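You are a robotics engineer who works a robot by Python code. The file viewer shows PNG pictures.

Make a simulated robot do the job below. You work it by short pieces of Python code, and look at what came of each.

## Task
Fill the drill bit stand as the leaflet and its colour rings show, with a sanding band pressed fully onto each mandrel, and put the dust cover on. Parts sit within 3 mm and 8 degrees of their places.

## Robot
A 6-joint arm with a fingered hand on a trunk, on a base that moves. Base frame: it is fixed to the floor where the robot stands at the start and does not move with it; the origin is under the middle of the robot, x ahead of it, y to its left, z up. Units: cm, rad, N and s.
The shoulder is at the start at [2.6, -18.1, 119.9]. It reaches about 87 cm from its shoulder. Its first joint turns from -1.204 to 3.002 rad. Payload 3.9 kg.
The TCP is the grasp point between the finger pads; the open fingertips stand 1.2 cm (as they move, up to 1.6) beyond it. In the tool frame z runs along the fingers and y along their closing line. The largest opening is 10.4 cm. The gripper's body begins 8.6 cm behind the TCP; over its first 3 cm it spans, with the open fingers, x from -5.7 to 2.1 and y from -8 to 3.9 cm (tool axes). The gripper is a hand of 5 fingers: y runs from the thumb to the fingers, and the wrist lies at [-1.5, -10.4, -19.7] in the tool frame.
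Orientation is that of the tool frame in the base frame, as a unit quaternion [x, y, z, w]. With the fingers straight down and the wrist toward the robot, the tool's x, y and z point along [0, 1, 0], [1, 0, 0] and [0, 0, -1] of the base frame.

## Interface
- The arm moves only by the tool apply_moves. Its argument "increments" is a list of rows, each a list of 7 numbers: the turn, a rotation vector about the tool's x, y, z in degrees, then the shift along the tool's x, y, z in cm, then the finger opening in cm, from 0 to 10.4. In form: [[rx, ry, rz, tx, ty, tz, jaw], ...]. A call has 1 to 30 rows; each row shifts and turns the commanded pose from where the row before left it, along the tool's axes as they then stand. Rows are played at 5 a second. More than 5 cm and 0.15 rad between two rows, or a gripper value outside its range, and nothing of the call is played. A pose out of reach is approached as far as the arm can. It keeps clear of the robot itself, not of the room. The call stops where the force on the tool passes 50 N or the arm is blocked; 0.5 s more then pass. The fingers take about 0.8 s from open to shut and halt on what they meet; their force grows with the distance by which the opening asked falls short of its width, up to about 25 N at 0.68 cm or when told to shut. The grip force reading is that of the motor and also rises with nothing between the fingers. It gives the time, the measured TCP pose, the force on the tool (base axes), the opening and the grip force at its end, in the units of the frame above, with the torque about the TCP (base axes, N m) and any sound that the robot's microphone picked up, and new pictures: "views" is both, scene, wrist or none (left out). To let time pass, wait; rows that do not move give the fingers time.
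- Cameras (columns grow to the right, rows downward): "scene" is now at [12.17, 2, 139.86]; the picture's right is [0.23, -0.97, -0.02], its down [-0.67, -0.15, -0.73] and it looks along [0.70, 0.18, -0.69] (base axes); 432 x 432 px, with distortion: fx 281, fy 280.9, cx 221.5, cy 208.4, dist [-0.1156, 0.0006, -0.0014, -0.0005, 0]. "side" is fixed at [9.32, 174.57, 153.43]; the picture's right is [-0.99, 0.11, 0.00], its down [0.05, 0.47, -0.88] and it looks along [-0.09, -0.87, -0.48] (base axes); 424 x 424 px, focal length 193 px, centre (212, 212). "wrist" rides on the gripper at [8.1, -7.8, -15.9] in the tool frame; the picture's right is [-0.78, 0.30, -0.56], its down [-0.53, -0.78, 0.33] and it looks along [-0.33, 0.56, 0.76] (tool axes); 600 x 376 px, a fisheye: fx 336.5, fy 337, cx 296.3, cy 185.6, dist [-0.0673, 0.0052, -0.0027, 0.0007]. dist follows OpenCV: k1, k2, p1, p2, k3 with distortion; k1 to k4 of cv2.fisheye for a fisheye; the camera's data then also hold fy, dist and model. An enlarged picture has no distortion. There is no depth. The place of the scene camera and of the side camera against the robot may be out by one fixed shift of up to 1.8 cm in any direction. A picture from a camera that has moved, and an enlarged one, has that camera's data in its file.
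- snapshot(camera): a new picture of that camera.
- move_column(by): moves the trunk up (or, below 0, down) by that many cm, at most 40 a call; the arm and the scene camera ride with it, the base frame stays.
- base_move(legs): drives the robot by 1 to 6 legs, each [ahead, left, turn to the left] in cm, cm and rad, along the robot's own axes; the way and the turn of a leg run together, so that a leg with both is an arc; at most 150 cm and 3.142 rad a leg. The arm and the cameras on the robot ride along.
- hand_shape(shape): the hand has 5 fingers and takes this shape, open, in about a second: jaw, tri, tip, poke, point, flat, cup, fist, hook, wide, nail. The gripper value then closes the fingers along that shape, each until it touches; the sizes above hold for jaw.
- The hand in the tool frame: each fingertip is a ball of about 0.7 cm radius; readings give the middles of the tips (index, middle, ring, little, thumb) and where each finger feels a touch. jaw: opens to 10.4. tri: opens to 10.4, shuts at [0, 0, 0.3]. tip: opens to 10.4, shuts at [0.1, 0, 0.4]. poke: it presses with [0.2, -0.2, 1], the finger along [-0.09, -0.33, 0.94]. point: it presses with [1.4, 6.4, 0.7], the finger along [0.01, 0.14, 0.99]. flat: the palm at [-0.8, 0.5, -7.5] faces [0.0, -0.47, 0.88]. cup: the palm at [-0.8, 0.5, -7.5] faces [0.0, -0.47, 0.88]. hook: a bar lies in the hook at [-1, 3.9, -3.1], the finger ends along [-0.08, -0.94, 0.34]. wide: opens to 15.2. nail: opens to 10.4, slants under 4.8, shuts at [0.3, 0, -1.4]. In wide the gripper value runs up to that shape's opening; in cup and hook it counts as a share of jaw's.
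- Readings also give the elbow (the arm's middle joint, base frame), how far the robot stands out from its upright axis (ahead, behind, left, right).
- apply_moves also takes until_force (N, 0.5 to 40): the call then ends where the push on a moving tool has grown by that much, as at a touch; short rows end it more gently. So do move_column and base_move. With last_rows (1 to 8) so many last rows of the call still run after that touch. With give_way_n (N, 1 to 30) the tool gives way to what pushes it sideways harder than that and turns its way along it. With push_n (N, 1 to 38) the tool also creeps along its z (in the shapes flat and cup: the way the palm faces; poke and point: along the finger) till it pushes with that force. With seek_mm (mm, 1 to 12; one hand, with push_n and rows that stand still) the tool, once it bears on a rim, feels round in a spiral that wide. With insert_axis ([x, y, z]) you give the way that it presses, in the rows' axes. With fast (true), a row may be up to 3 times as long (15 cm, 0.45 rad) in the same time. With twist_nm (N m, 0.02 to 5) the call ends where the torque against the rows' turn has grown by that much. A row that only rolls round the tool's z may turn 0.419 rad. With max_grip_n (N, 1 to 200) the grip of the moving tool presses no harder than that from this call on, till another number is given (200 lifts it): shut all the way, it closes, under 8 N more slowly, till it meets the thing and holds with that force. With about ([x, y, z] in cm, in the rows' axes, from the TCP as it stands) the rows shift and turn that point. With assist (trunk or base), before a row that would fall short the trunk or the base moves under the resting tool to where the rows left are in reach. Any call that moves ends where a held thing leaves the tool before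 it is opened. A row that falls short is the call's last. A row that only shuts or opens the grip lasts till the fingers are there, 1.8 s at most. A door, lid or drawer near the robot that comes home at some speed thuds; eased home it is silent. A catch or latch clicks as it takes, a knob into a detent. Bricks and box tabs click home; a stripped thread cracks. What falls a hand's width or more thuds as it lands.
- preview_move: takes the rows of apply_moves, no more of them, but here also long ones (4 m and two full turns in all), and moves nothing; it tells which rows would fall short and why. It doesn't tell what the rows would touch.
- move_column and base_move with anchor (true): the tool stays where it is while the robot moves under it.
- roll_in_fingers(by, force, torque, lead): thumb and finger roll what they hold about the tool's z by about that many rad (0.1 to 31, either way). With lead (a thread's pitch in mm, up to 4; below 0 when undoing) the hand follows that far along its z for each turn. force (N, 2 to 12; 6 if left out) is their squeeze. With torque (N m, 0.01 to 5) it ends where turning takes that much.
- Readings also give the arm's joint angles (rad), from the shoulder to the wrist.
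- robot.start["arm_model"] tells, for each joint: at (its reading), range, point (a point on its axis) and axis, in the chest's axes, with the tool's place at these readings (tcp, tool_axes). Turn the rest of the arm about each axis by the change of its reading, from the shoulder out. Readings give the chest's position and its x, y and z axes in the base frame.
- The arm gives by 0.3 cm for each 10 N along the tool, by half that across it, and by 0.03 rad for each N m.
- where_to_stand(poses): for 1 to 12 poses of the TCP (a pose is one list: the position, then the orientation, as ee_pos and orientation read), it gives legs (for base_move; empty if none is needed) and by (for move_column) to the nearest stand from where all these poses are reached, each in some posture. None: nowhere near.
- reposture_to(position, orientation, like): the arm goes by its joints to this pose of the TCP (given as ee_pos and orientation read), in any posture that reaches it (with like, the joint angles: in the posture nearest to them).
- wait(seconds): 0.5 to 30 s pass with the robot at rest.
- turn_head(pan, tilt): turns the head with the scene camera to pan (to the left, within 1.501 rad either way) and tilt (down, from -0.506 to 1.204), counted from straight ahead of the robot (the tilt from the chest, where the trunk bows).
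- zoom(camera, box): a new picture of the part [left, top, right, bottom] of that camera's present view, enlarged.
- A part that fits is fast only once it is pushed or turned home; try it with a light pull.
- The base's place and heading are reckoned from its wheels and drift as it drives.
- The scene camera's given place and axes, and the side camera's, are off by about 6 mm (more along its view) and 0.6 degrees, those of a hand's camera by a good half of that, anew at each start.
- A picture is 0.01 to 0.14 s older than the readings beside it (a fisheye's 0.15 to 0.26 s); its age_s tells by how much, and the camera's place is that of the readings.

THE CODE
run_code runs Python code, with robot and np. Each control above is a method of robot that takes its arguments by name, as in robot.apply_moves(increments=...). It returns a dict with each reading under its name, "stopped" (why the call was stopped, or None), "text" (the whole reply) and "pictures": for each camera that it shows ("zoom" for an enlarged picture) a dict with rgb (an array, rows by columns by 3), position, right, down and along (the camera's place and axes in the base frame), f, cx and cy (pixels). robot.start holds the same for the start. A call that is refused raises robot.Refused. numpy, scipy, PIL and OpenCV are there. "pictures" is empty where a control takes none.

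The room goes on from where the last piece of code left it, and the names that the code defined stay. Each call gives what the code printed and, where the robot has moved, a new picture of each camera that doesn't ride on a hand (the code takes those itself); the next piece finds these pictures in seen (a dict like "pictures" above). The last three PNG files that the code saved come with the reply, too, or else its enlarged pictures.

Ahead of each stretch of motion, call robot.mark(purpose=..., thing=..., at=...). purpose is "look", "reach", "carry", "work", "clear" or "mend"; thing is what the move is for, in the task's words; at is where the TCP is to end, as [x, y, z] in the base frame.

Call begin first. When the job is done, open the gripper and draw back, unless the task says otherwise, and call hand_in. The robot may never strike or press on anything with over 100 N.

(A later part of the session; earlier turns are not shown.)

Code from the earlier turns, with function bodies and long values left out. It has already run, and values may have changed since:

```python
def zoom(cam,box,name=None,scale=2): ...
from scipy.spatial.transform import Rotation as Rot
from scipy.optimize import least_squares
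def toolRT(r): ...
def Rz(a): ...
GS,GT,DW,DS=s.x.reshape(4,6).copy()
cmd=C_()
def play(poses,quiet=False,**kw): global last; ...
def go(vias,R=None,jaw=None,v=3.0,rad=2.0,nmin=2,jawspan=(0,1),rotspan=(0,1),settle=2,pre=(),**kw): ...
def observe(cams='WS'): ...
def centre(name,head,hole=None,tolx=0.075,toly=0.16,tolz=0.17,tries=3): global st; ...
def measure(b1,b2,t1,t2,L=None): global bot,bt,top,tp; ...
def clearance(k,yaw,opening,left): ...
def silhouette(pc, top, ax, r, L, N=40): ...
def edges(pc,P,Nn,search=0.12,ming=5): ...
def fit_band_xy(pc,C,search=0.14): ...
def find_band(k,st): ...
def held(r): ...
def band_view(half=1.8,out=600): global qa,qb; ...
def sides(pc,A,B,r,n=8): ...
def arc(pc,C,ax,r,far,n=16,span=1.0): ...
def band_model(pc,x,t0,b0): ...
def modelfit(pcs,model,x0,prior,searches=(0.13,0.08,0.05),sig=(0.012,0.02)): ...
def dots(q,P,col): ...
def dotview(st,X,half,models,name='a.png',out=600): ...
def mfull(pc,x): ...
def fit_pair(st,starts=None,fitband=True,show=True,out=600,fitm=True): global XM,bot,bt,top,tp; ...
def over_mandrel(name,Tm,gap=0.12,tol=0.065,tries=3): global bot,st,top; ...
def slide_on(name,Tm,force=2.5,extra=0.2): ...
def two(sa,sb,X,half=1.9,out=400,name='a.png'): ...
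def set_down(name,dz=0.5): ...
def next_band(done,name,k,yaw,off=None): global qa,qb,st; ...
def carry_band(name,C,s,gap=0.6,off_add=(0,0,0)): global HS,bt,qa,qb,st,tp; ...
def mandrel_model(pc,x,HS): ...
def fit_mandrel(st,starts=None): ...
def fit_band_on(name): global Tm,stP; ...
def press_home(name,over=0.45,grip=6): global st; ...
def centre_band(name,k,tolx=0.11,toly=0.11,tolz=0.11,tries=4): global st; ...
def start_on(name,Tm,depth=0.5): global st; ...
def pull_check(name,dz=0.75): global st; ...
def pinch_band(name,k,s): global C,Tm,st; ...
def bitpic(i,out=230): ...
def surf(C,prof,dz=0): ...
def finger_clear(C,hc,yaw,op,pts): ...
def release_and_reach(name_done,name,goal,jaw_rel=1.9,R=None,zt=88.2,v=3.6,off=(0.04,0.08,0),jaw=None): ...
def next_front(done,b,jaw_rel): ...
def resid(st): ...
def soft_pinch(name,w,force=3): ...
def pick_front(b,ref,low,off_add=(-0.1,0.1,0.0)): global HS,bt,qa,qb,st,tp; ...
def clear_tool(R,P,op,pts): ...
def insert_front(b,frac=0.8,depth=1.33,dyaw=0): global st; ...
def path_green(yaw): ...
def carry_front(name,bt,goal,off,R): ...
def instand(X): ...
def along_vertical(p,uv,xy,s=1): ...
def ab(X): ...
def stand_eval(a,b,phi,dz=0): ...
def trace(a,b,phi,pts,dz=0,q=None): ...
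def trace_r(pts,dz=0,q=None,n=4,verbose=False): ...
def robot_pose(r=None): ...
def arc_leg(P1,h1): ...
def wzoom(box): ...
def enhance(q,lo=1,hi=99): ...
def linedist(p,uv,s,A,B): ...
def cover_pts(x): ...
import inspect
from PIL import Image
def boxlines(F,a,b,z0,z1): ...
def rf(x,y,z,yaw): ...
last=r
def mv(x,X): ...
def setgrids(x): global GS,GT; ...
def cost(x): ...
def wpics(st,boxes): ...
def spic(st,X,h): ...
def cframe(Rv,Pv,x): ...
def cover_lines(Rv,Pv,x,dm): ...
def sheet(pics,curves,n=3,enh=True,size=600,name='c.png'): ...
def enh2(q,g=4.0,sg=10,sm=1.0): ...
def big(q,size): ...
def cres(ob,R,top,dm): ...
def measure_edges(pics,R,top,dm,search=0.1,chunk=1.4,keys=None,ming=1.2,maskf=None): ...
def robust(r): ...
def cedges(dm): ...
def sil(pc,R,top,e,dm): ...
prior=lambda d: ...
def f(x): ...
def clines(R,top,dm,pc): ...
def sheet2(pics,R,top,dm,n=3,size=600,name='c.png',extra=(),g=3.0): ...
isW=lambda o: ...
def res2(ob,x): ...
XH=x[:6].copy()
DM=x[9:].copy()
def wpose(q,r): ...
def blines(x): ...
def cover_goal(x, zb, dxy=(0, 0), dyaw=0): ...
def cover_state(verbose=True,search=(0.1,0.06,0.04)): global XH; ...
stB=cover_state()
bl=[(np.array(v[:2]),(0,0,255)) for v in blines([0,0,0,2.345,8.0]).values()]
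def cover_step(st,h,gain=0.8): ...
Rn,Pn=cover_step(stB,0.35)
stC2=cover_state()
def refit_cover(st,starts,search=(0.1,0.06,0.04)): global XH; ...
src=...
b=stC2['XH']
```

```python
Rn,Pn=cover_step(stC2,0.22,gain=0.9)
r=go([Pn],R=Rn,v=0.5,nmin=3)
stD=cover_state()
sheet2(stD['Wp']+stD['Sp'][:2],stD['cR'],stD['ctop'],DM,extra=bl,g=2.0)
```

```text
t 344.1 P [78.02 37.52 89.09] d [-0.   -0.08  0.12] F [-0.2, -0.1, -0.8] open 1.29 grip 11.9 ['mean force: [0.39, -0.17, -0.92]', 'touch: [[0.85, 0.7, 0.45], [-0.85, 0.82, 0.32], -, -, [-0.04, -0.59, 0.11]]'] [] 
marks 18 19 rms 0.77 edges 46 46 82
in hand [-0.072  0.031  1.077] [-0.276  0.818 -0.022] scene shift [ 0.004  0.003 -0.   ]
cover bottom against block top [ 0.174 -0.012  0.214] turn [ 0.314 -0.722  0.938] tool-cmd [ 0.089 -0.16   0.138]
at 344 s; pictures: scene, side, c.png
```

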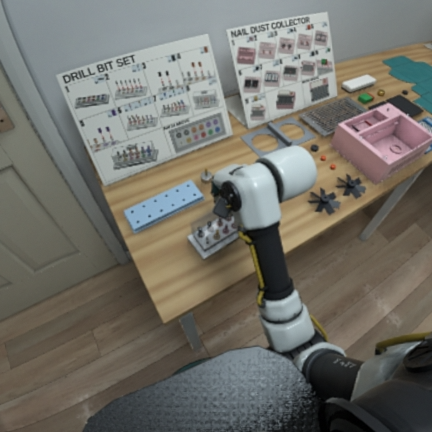

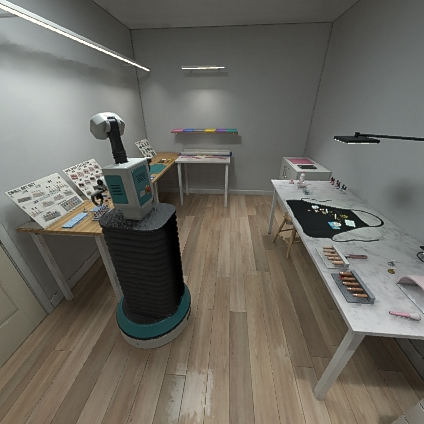

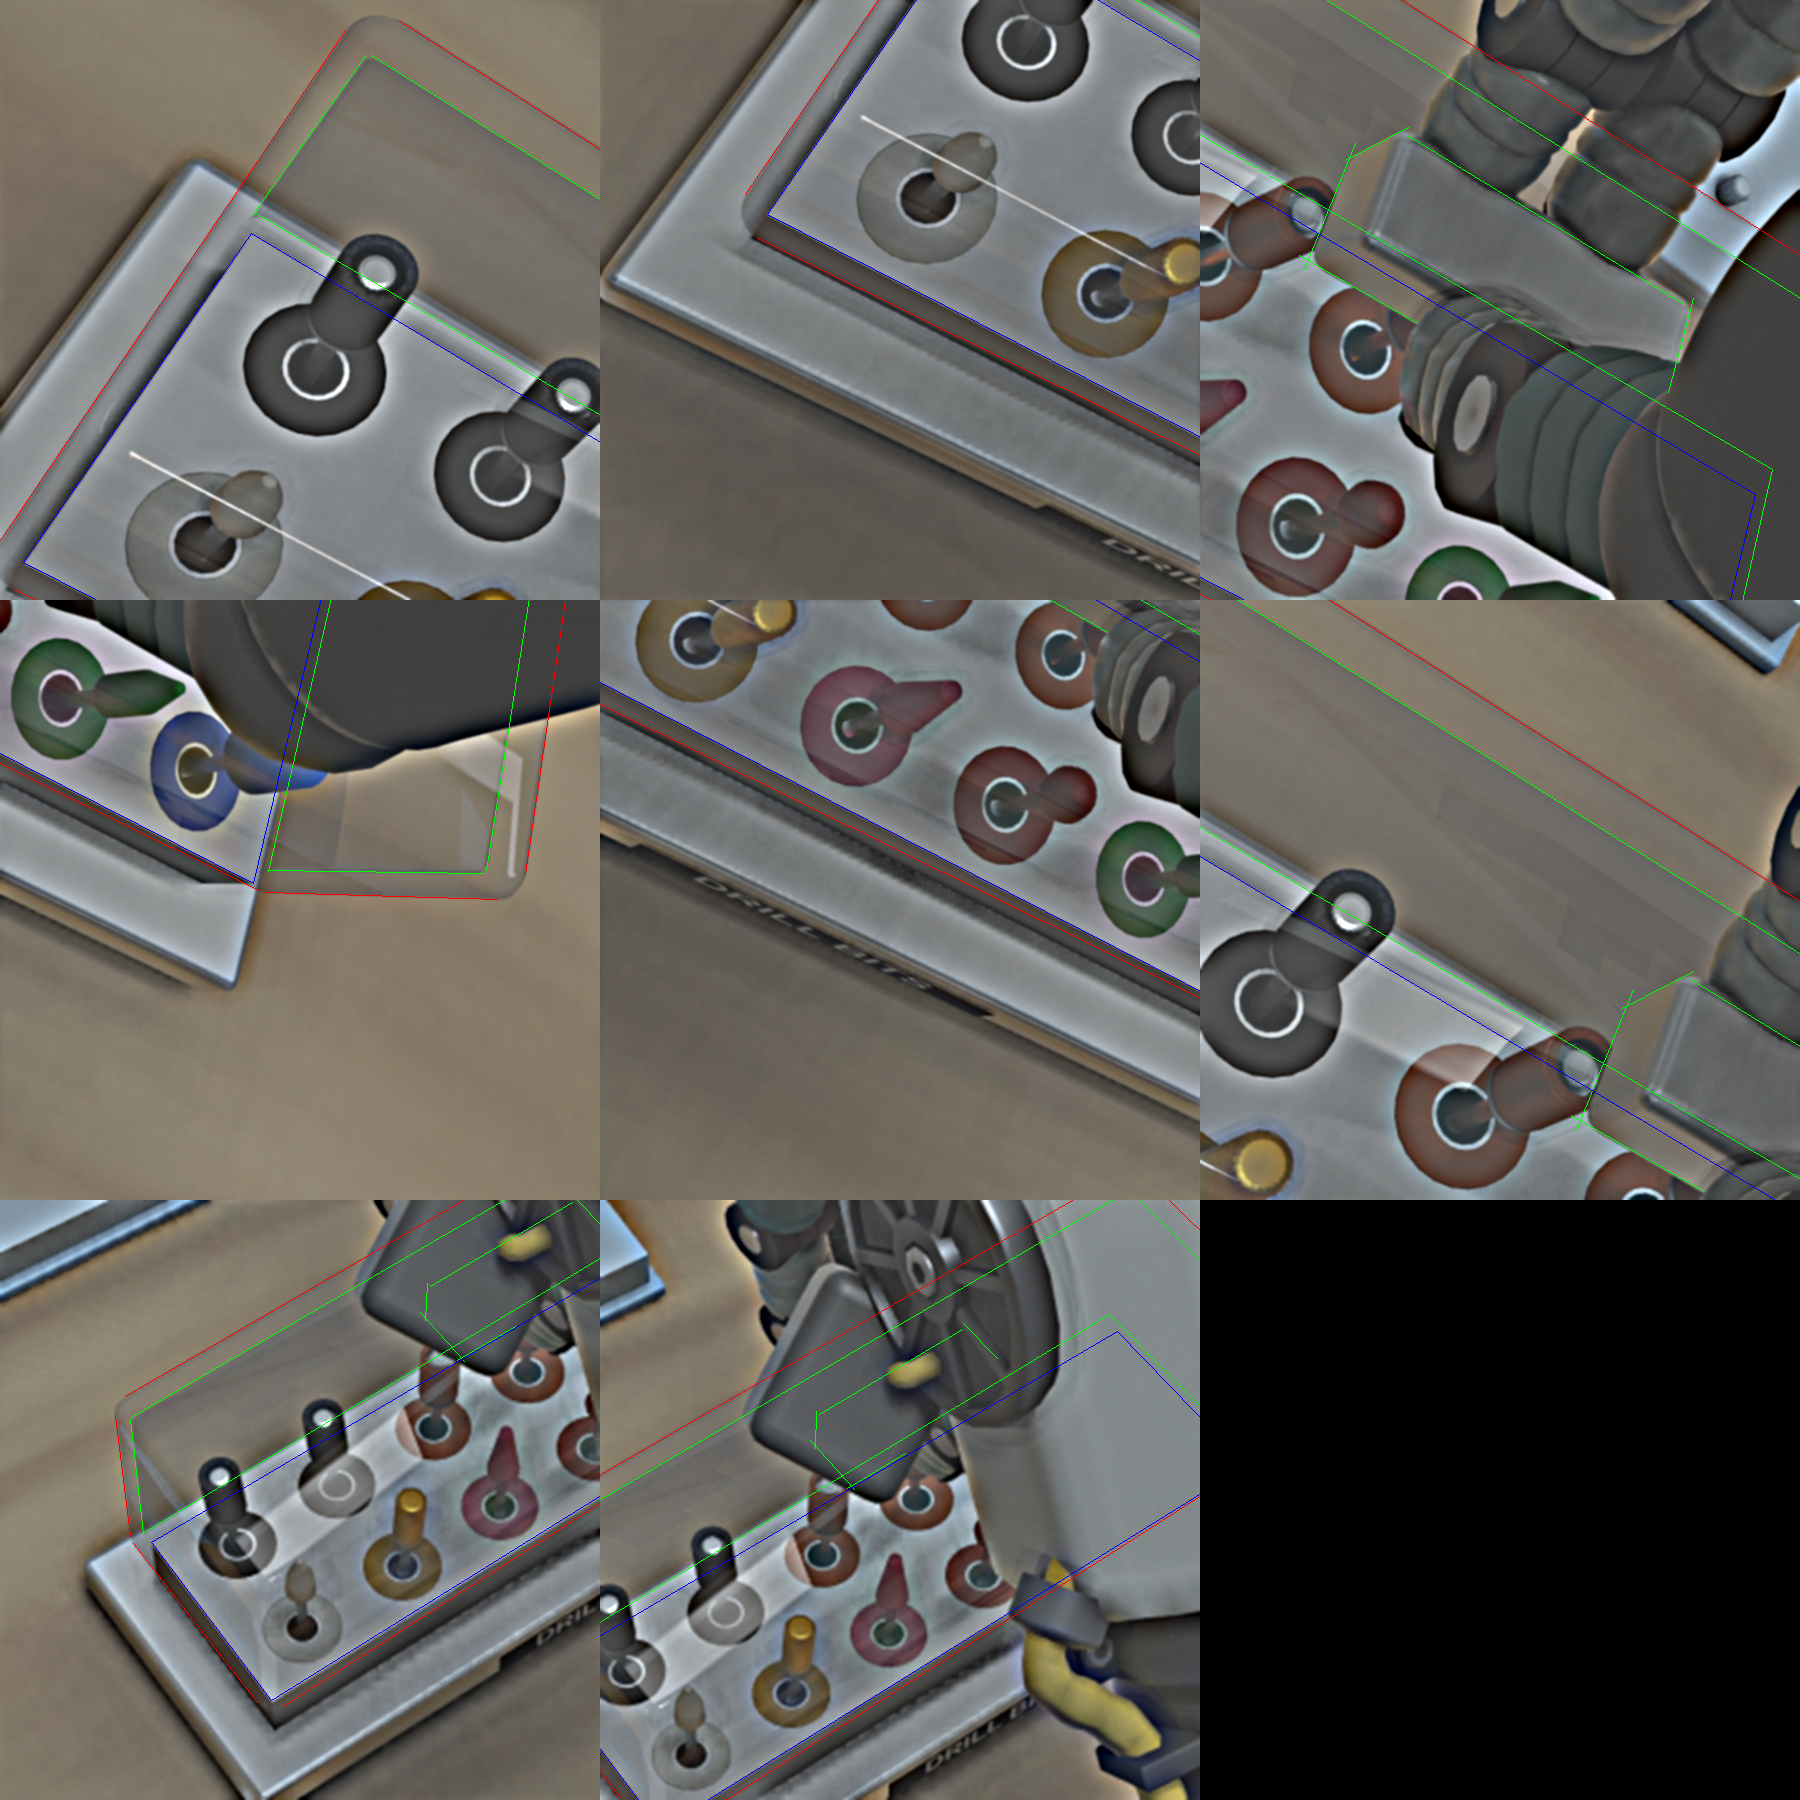

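```python
Rn,Pn=cover_step(stD,0.10,gain=0.8)
r=go([Pn],R=Rn,v=0.5,nmin=3)
stE=cover_state()
sheet2(stE['Wp']+stE['Sp'][:2],stE['cR'],stE['ctop'],DM,extra=bl,g=2.0)
```

```text
t 345.2 P [77.98 37.61 88.9 ] d [ 0.03 -0.03  0.04] F [-0.5, -0.5, -0.9] open 1.29 grip 11.4 ['mean force: [0.24, -0.29, -0.91]', 'touch: [[0.79, 0.74, 0.42], [-0.9, 0.9, 0.31], -, -, [0.02, -0.55, 0.26]]'] [] 
marks 20 18 rms 0.62 edges 49 34 75
in hand [-0.071  0.029  1.076] [-0.282  0.761  0.023] scene shift [-0.021 -0.008  0.015]
cover bottom against block top [ 0.061 -0.018  0.054] turn [ 0.06  -0.417 -0.012] tool-cmd [ 0.086 -0.175  0.091]
at 345 s; pictures: scene, side, c.png
```

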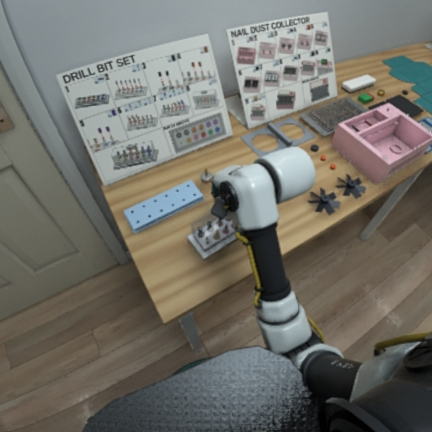

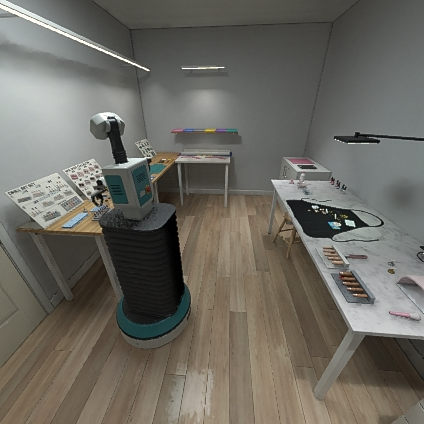

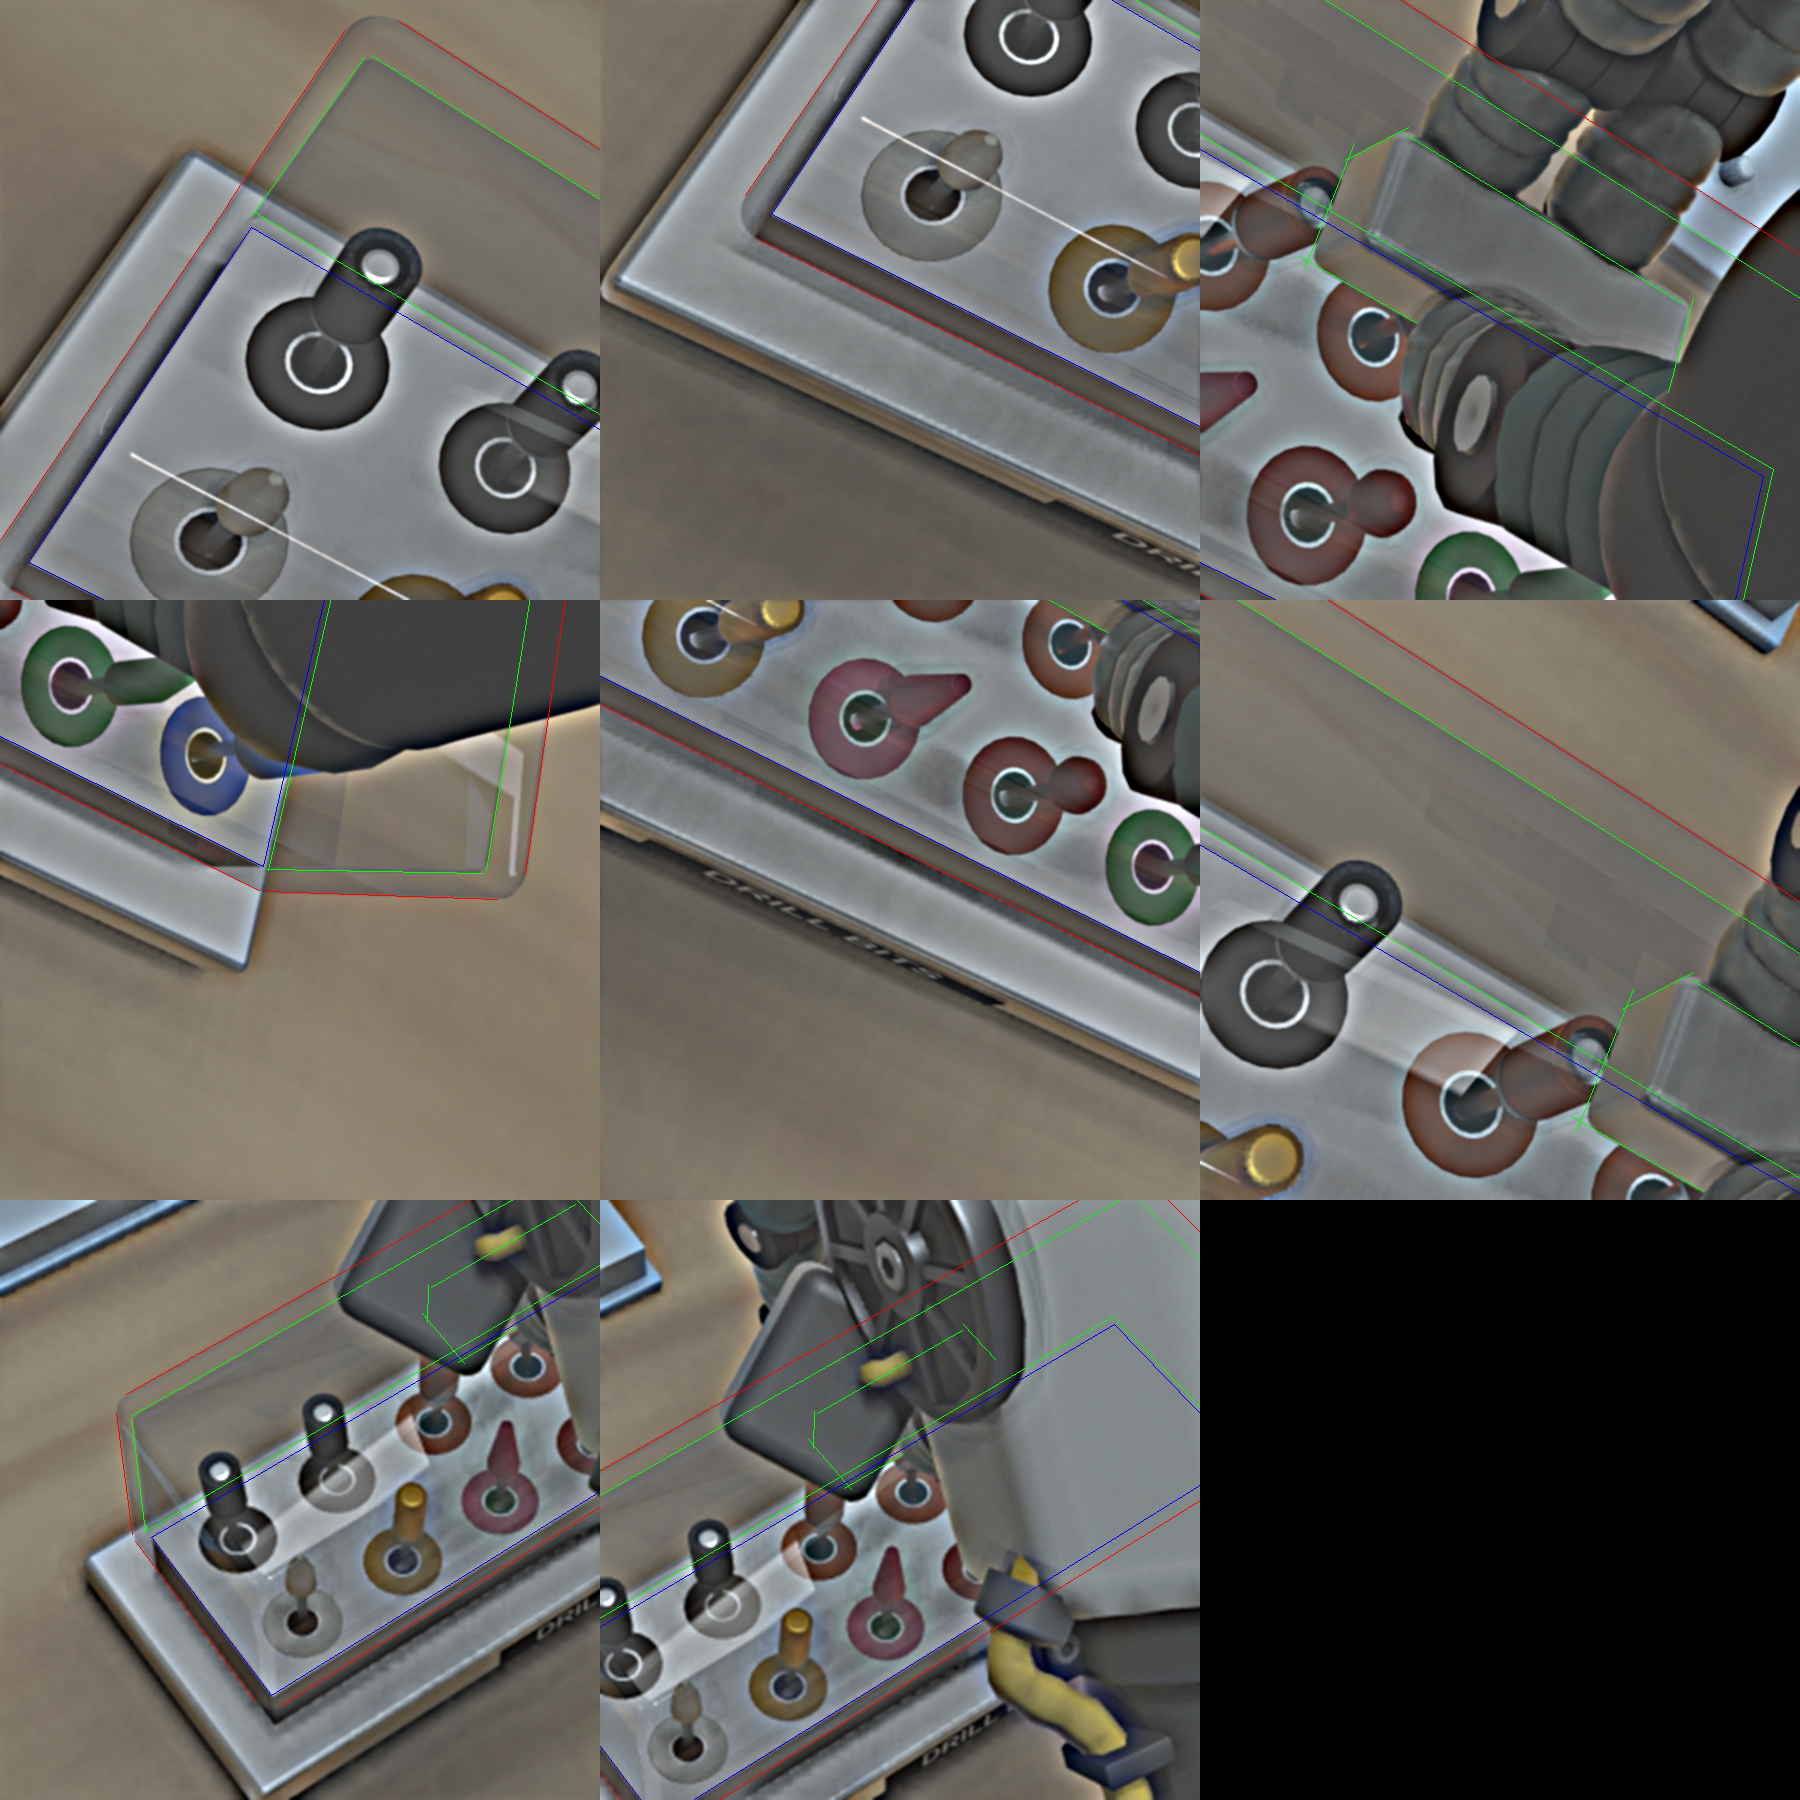

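```python
Rn,Pn=cover_step(stE,-1.35,gain=0.8)
z0=cmd.P[2]
ps=[(Rn,np.r_[Pn[:2],z],0.0) for z in np.linspace(z0-0.03,Pn[2],8)]
r=play(ps+[ps[-1]]*2,until_force=3)
stF=cover_state()
sheet2(stF['Wp']+stF['Sp'][:2],stF['cR'],stF['ctop'],DM,extra=bl,g=2.0)
```

```text
t 347.5 P [78.17 37.84 87.66] d [0. 0. 0.] F [-0.3, 0.8, -0.2] open 1.37 grip 11.9 ['touch: [[0.85, 0.71, 0.26], [-0.9, 0.62, 0.31], -, -, [-0.05, -0.72, 0.27]]'] [] stopped in row 9: the force on the tool changed by as much as was asked; th
marks 9 18 rms 0.76 edges 49 32 69
in hand [-0.119  0.02   1.042] [-0.439  0.858  0.473] scene shift [-0.01   0.001  0.009]
cover bottom against block top [ 0.023  0.1   -1.195] turn [-0.127  0.128  0.443] tool-cmd [-0.088 -0.193  0.008]
at 348 s; pictures: scene, side, c.png
```

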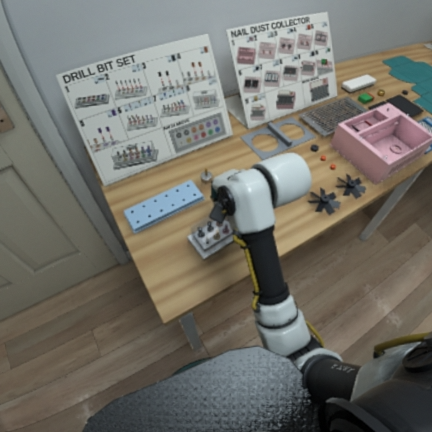

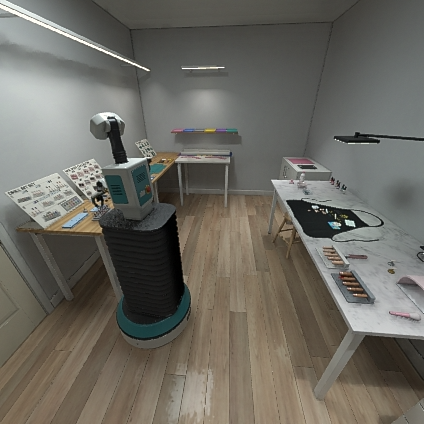

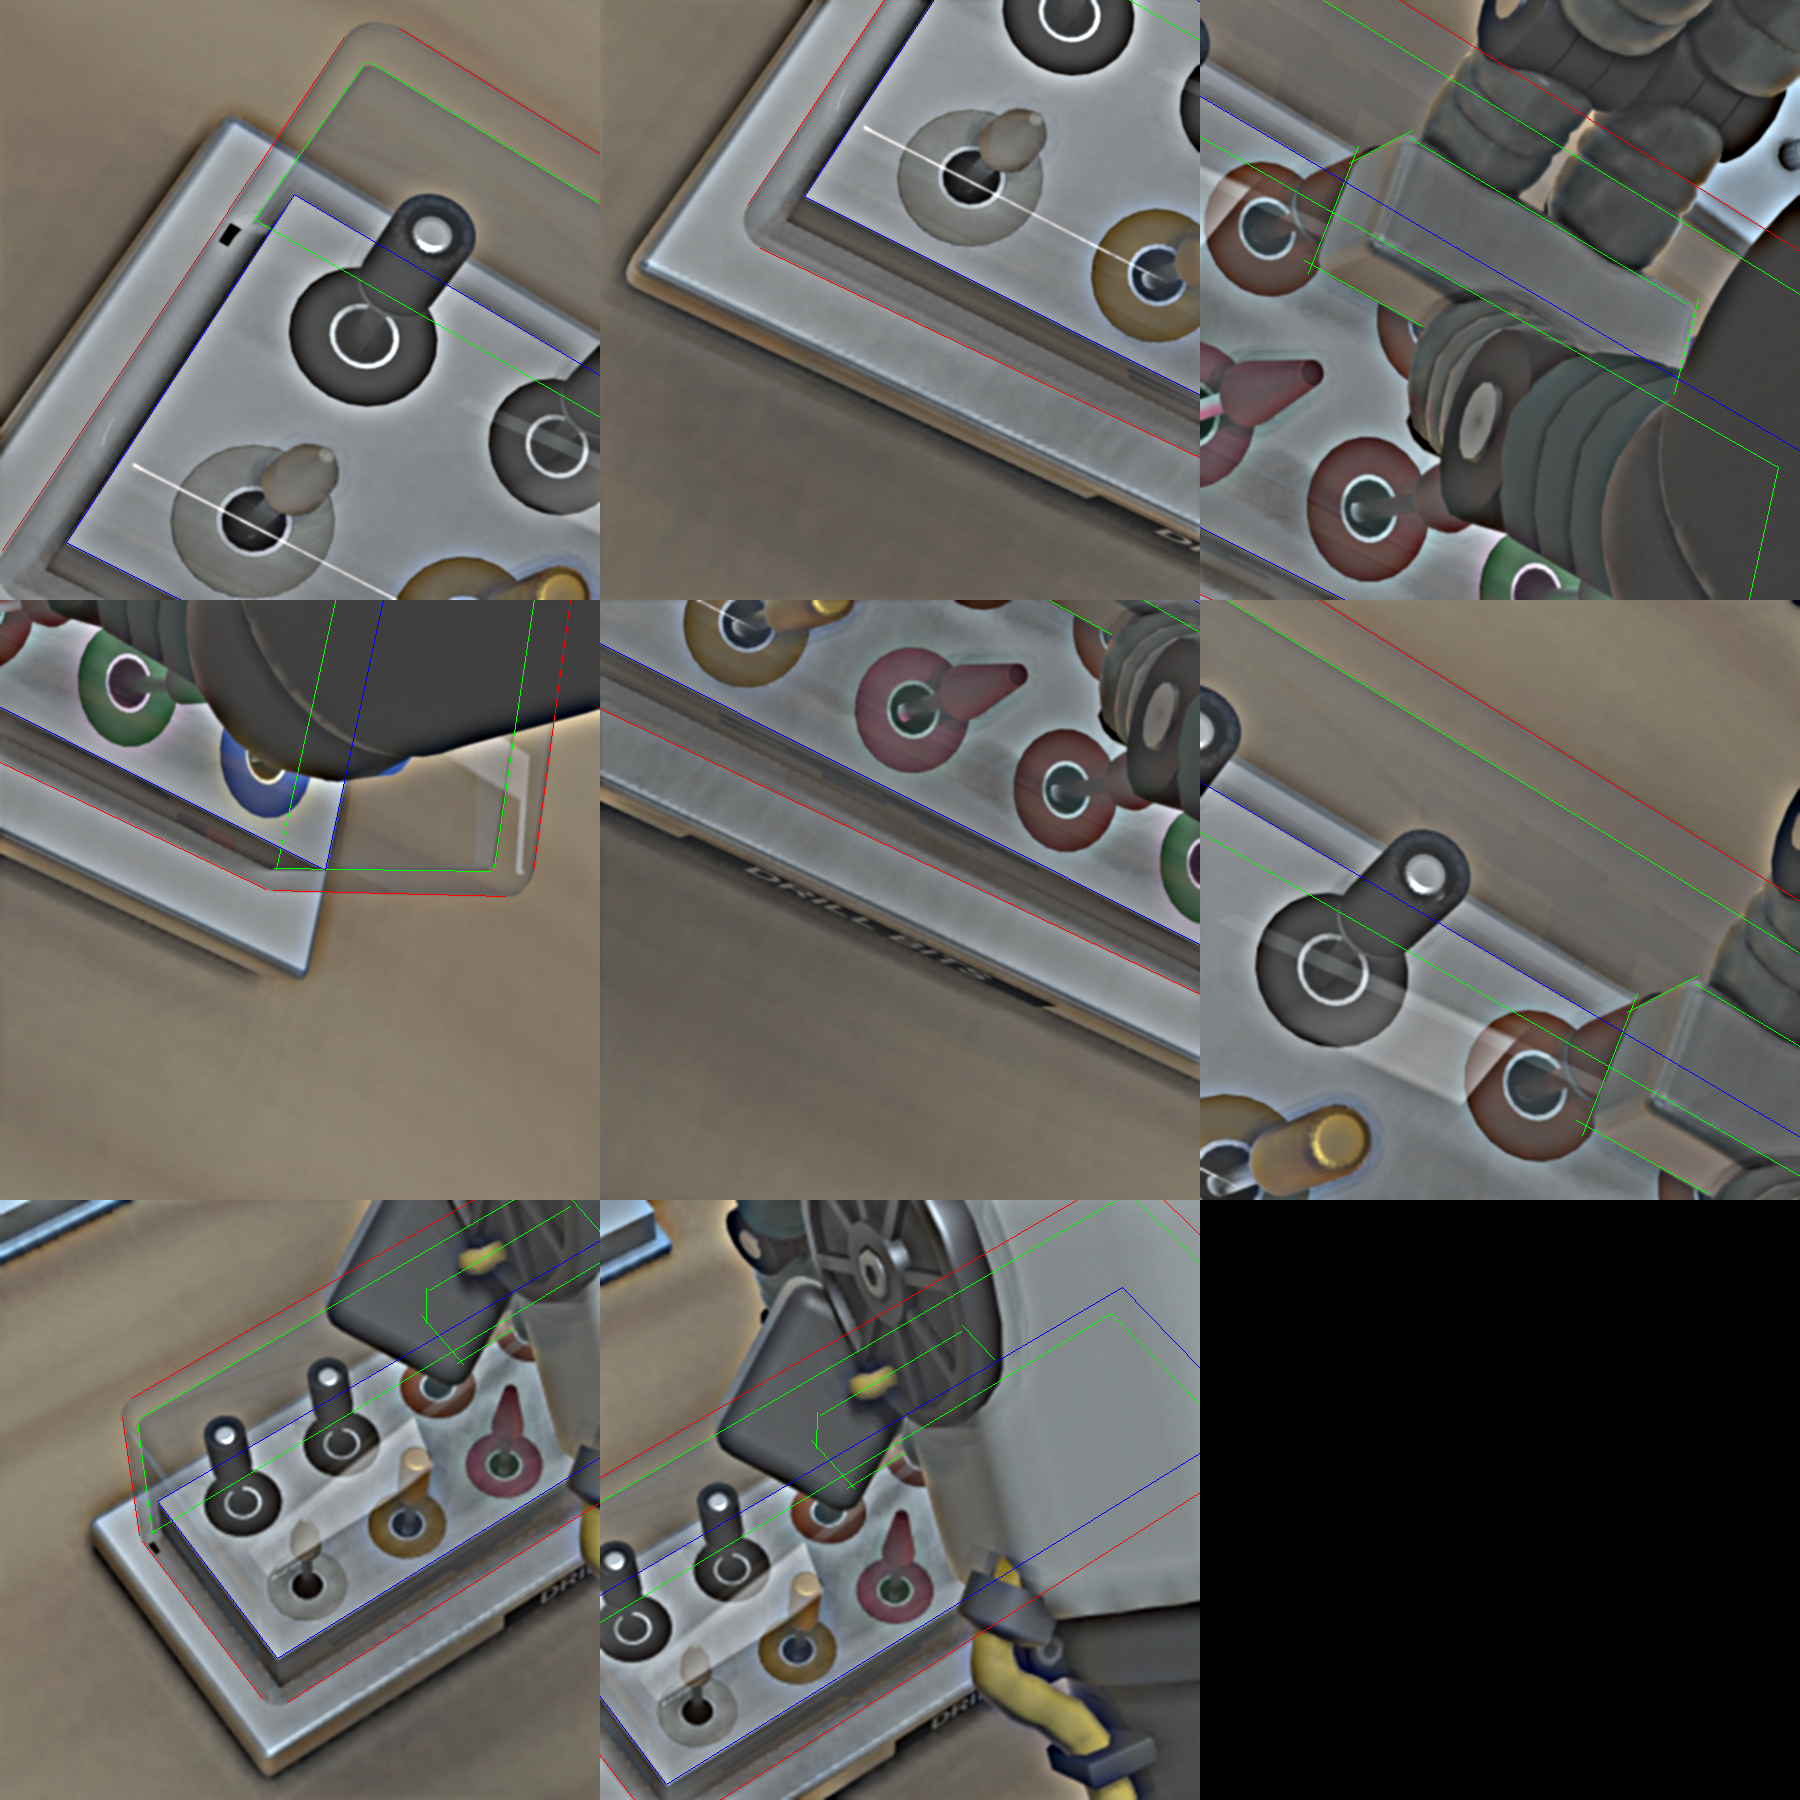

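```python
print(r['text'])
a=zoom('scene',[178,78,230,130]); b=zoom('scene',[168,40,225,97]); c=zoom('scene',[100,125,165,190])
w1=zoom('wrist',[330,0,460,110])
o=Image.new('RGB',(1800,1500))
for i,q in enumerate((a,b)): o.paste(Image.fromarray(q['rgb']).resize((900,900),Image.LANCZOS),(900*i,0))
o.paste(Image.fromarray(c['rgb']).resize((600,600),Image.LANCZOS),(0,900))
o.paste(Image.fromarray(robot.snapshot(camera='wrist')['pictures']['wrist']['rgb']).resize((957,600),Image.LANCZOS),(700,900))
o.save('l.png')
```

```text
clock: 347.5
ee_pos: [78.17, 37.84, 87.66]
orientation: [0.739, 0.673, 0.005, 0.001]
ft_force: [-0.3, 0.8, -0.2]
ft_torque: [-0.01, 0.0, -0.01]
opening: 1.37
finger_force: 11.9
shape: tri
fingertips: [[0.72, 1.15, 0.39], [-0.87, 1.24, 0.35], [-2.57, -0.33, -6.52], [-3.69, -0.49, -6.94], [-0.13, -1.16, 0.2]]
touch: [[0.85, 0.71, 0.26], [-0.9, 0.62, 0.31], -, -, [-0.05, -0.72, 0.27]]
joint angles: [0.208, -0.009, 0.0, 2.25, 0.117, -1.749, -0.138]
elbow: [46.73, 50.17, 87.72]
joints allow a turn about the tool's z of: [0.0, -1.222]
trunk travel left (down, up): [-30.7, 15.1]
robot x, y, heading: [41.77, 70.31, -0.29]
stands out: [49.4, 31.6, 28.4, 29.3]
chest position: [40.6, 70.29, 120.21]
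chest axes: [[0.9565, -0.2852, -0.0618], [0.2858, 0.9583, 0.0021], [0.0586, -0.0196, 0.9981]]
head pan, tilt: [-0.401, 0.881]
stopped in row 9: the force on the tool changed by as much as was asked; the commanded pose now lies on the row's line, as far along as the tool got
at 348 s; pictures: l.png
```

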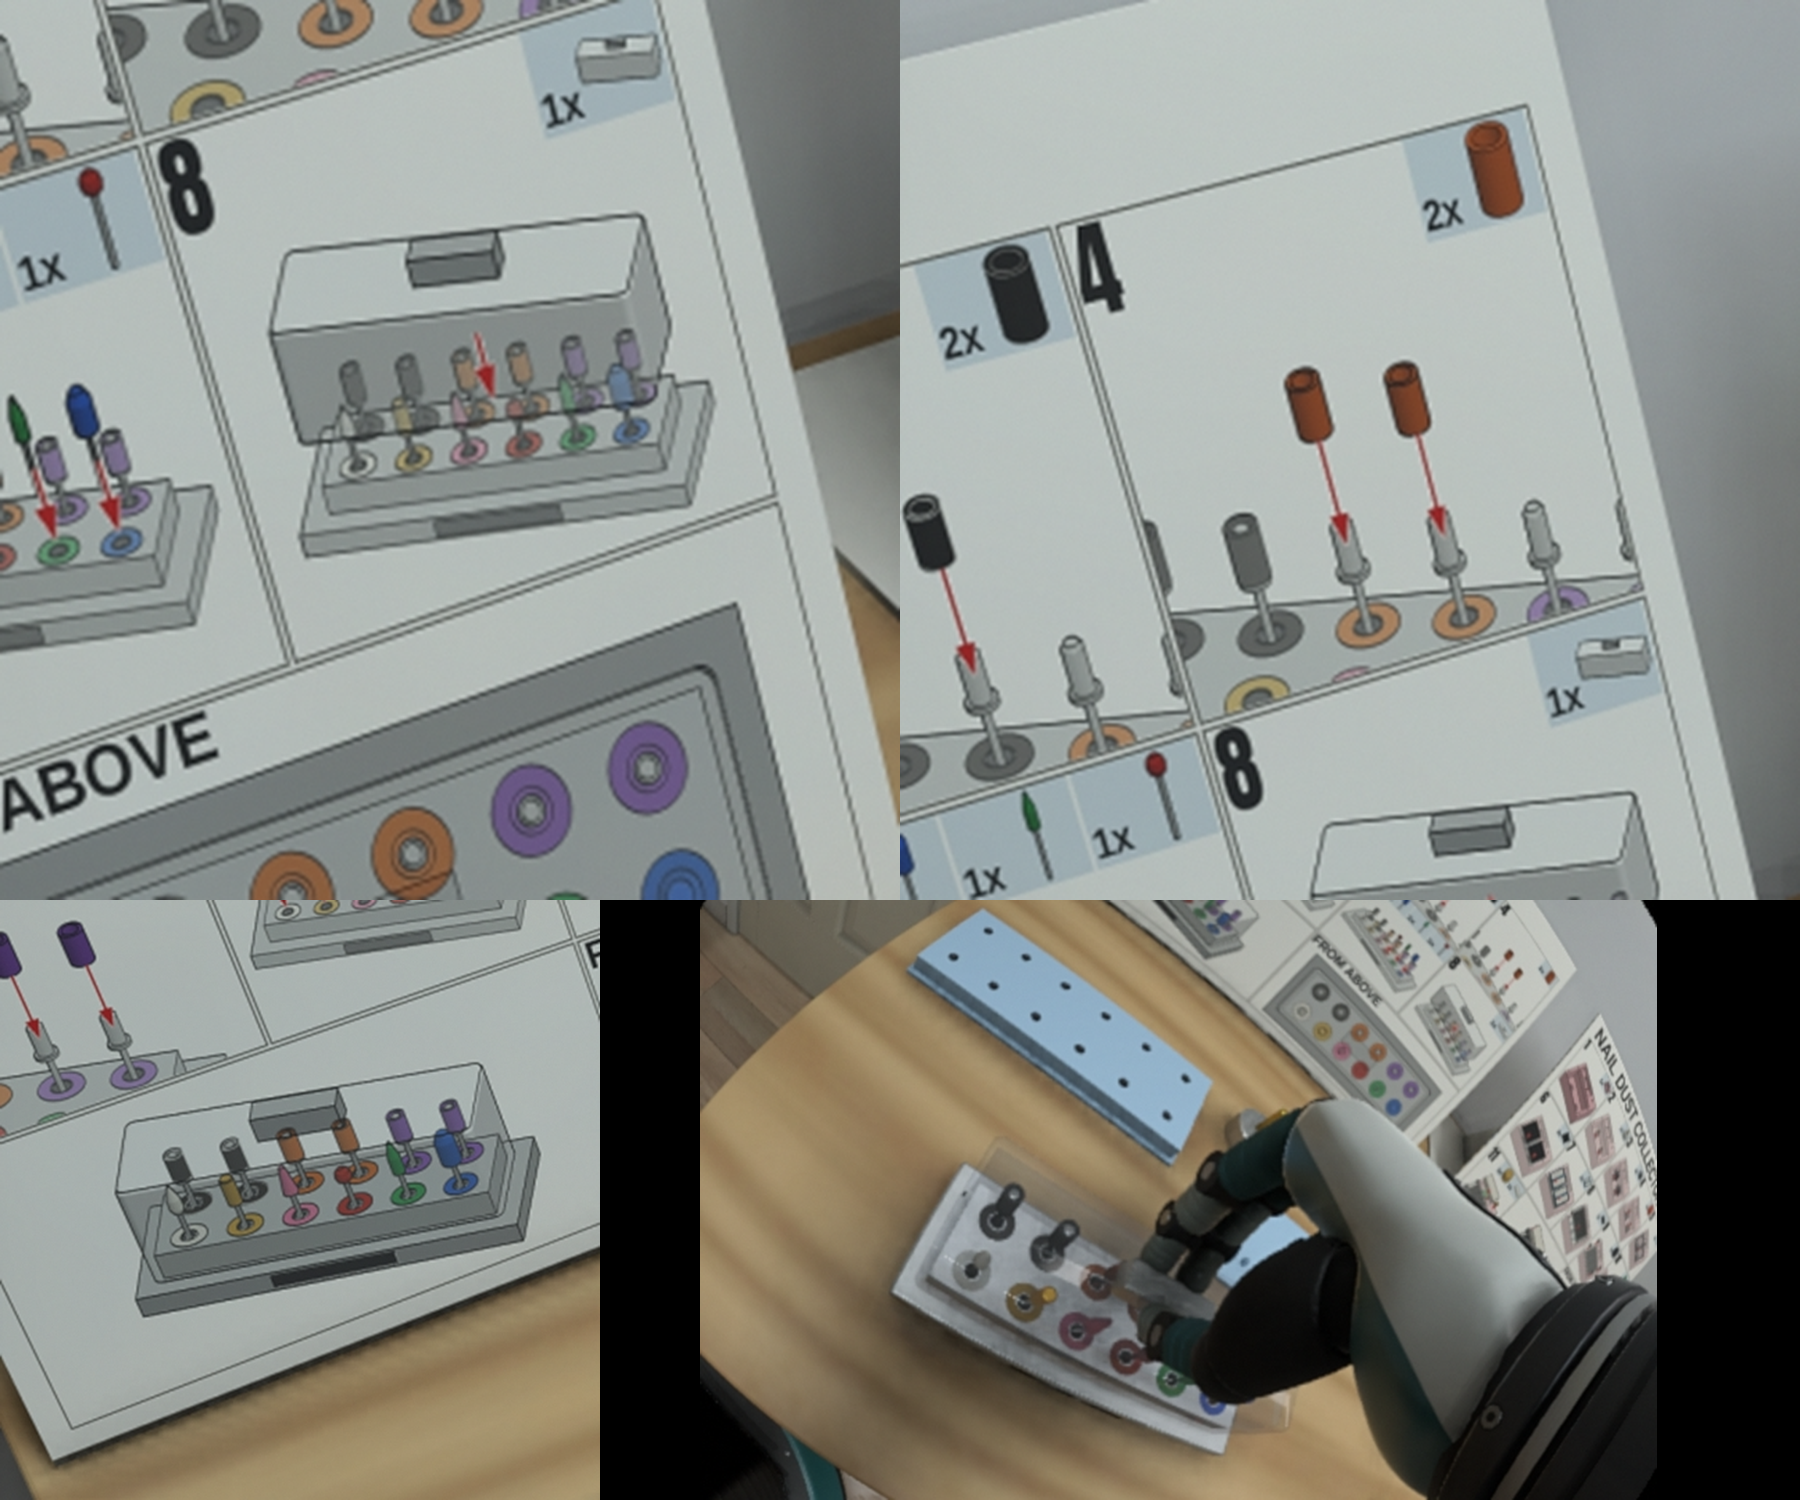

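```python
robot.mark(purpose="work",thing="dust cover",at=[float(v) for v in cmd.P])
r=robot.apply_moves(increments=[[0,0,0,0,0,0,0.0]]*6,push_n=12); last=r
print(r['text'])
cmd.P=toolRT(r)[1].copy()
stG=cover_state()
```

```text
clock: 349.0
ee_pos: [78.14, 37.65, 87.62]
orientation: [0.739, 0.673, 0.009, 0.006]
ft_force: [-0.8, -0.5, 10.7]
mean force: [-0.69, -0.78, 9.12]
ft_torque: [0.01, 0.03, -0.02]
opening: 1.42
finger_force: 12.3
shape: tri
fingertips: [[0.86, 1.09, 0.37], [-0.87, 1.24, 0.35], [-2.57, -0.33, -6.52], [-3.69, -0.49, -6.94], [0.04, -1.21, 0.22]]
touch: [[0.95, 0.73, 0.29], [-0.84, 0.73, 0.22], -, -, [0.03, -0.75, 0.34]]
joint angles: [0.201, -0.007, 0.0, 2.246, 0.117, -1.731, -0.138]
elbow: [46.48, 49.84, 87.64]
joints allow a turn about the tool's z of: [0.0, -1.222]
trunk travel left (down, up): [-30.7, 15.1]
robot x, y, heading: [41.77, 70.31, -0.29]
stands out: [49.4, 31.6, 28.4, 29.3]
chest position: [40.4, 70.32, 120.14]
chest axes: [[0.9565, -0.2852, -0.0605], [0.2858, 0.9583, 0.0017], [0.0575, -0.0189, 0.9982]]
head pan, tilt: [-0.401, 0.881]
marks 18 17 rms 0.71 edges 48 32 72
in hand [-0.082 -0.014  0.917] [-0.266  0.92   0.512] scene shift [-0.01  -0.001  0.01 ]
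cover bottom against block top [ 0.042  0.103 -1.213] turn [-0.039 -0.237  0.398] tool-cmd [-0.048 -0.044 -0.096]
at 349 s; pictures: scene, side, 1948_zoom.png, 1950_zoom.png, 1952_zoom.png
```

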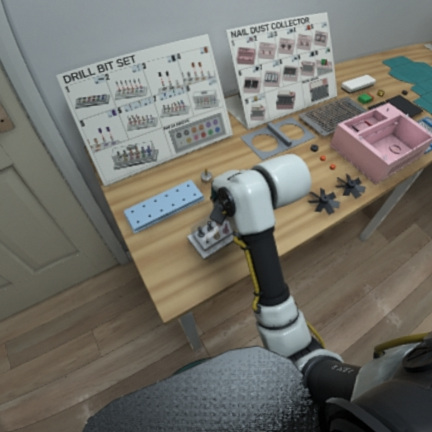

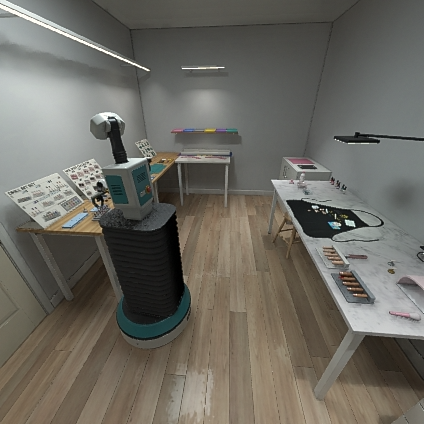

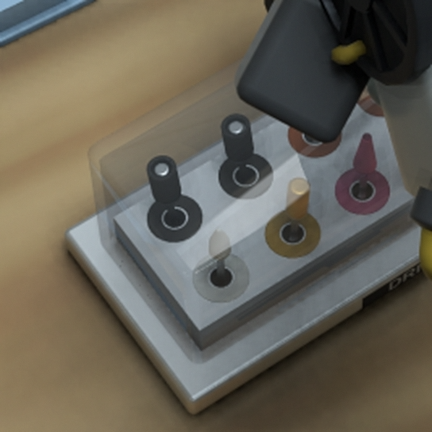

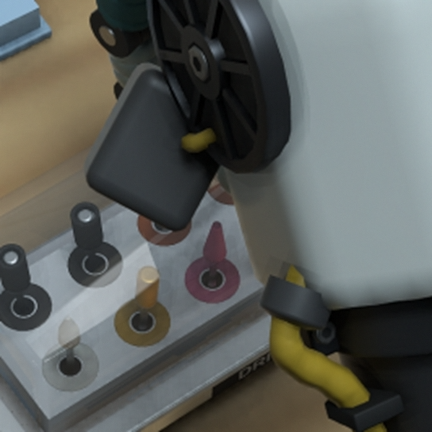

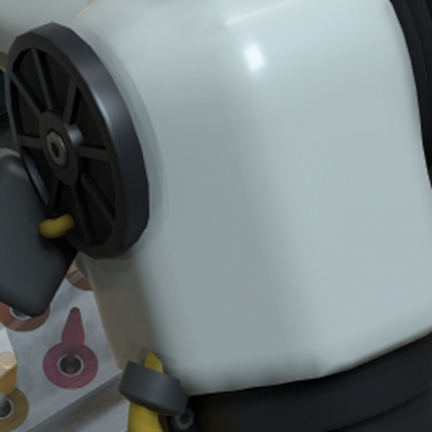

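```python
r=robot.apply_moves(increments=[[0,0,0,0,0,0,0.0]]*6,push_n=20); last=r
print(r['text'])
cmd.P=toolRT(r)[1].copy()
stG=cover_state()
sheet2(stG['Wp']+stG['Sp'][:2],stG['cR'],stG['ctop'],DM,extra=bl,g=2.0)
```

```text
clock: 350.5
ee_pos: [78.14, 37.64, 87.61]
orientation: [0.739, 0.673, 0.008, 0.007]
ft_force: [-1.8, -0.8, 20.3]
mean force: [-1.43, -0.85, 17.83]
ft_torque: [0.04, 0.12, -0.02]
opening: 1.44
finger_force: 11.6
shape: tri
fingertips: [[0.86, 1.09, 0.37], [-0.87, 1.24, 0.35], [-2.57, -0.33, -6.52], [-3.69, -0.49, -6.94], [0.04, -1.21, 0.22]]
touch: [[0.78, 0.82, 0.47], [-0.9, 0.72, 0.18], -, -, [0.05, -1.04, 0.56]]
joint angles: [0.199, -0.003, 0.0, 2.244, 0.12, -1.726, -0.136]
elbow: [46.63, 49.92, 87.59]
joints allow a turn about the tool's z of: [0.0, -1.222]
trunk travel left (down, up): [-30.7, 15.1]
robot x, y, heading: [41.77, 70.31, -0.29]
stands out: [49.4, 31.6, 28.4, 29.3]
chest position: [40.36, 70.21, 120.31]
chest axes: [[0.9566, -0.2852, -0.0598], [0.2858, 0.9583, 0.0014], [0.0569, -0.0184, 0.9982]]
head pan, tilt: [-0.401, 0.881]
marks 8 17 rms 0.81 edges 47 30 72
in hand [-0.072 -0.008  0.903] [-0.256  1.02   0.522] scene shift [-0.012  0.003  0.018]
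cover bottom against block top [ 0.044  0.104 -1.21 ] turn [-0.081 -0.239  0.395] tool-cmd [-0.053 -0.038 -0.098]
at 351 s; pictures: scene, side, c.png
```

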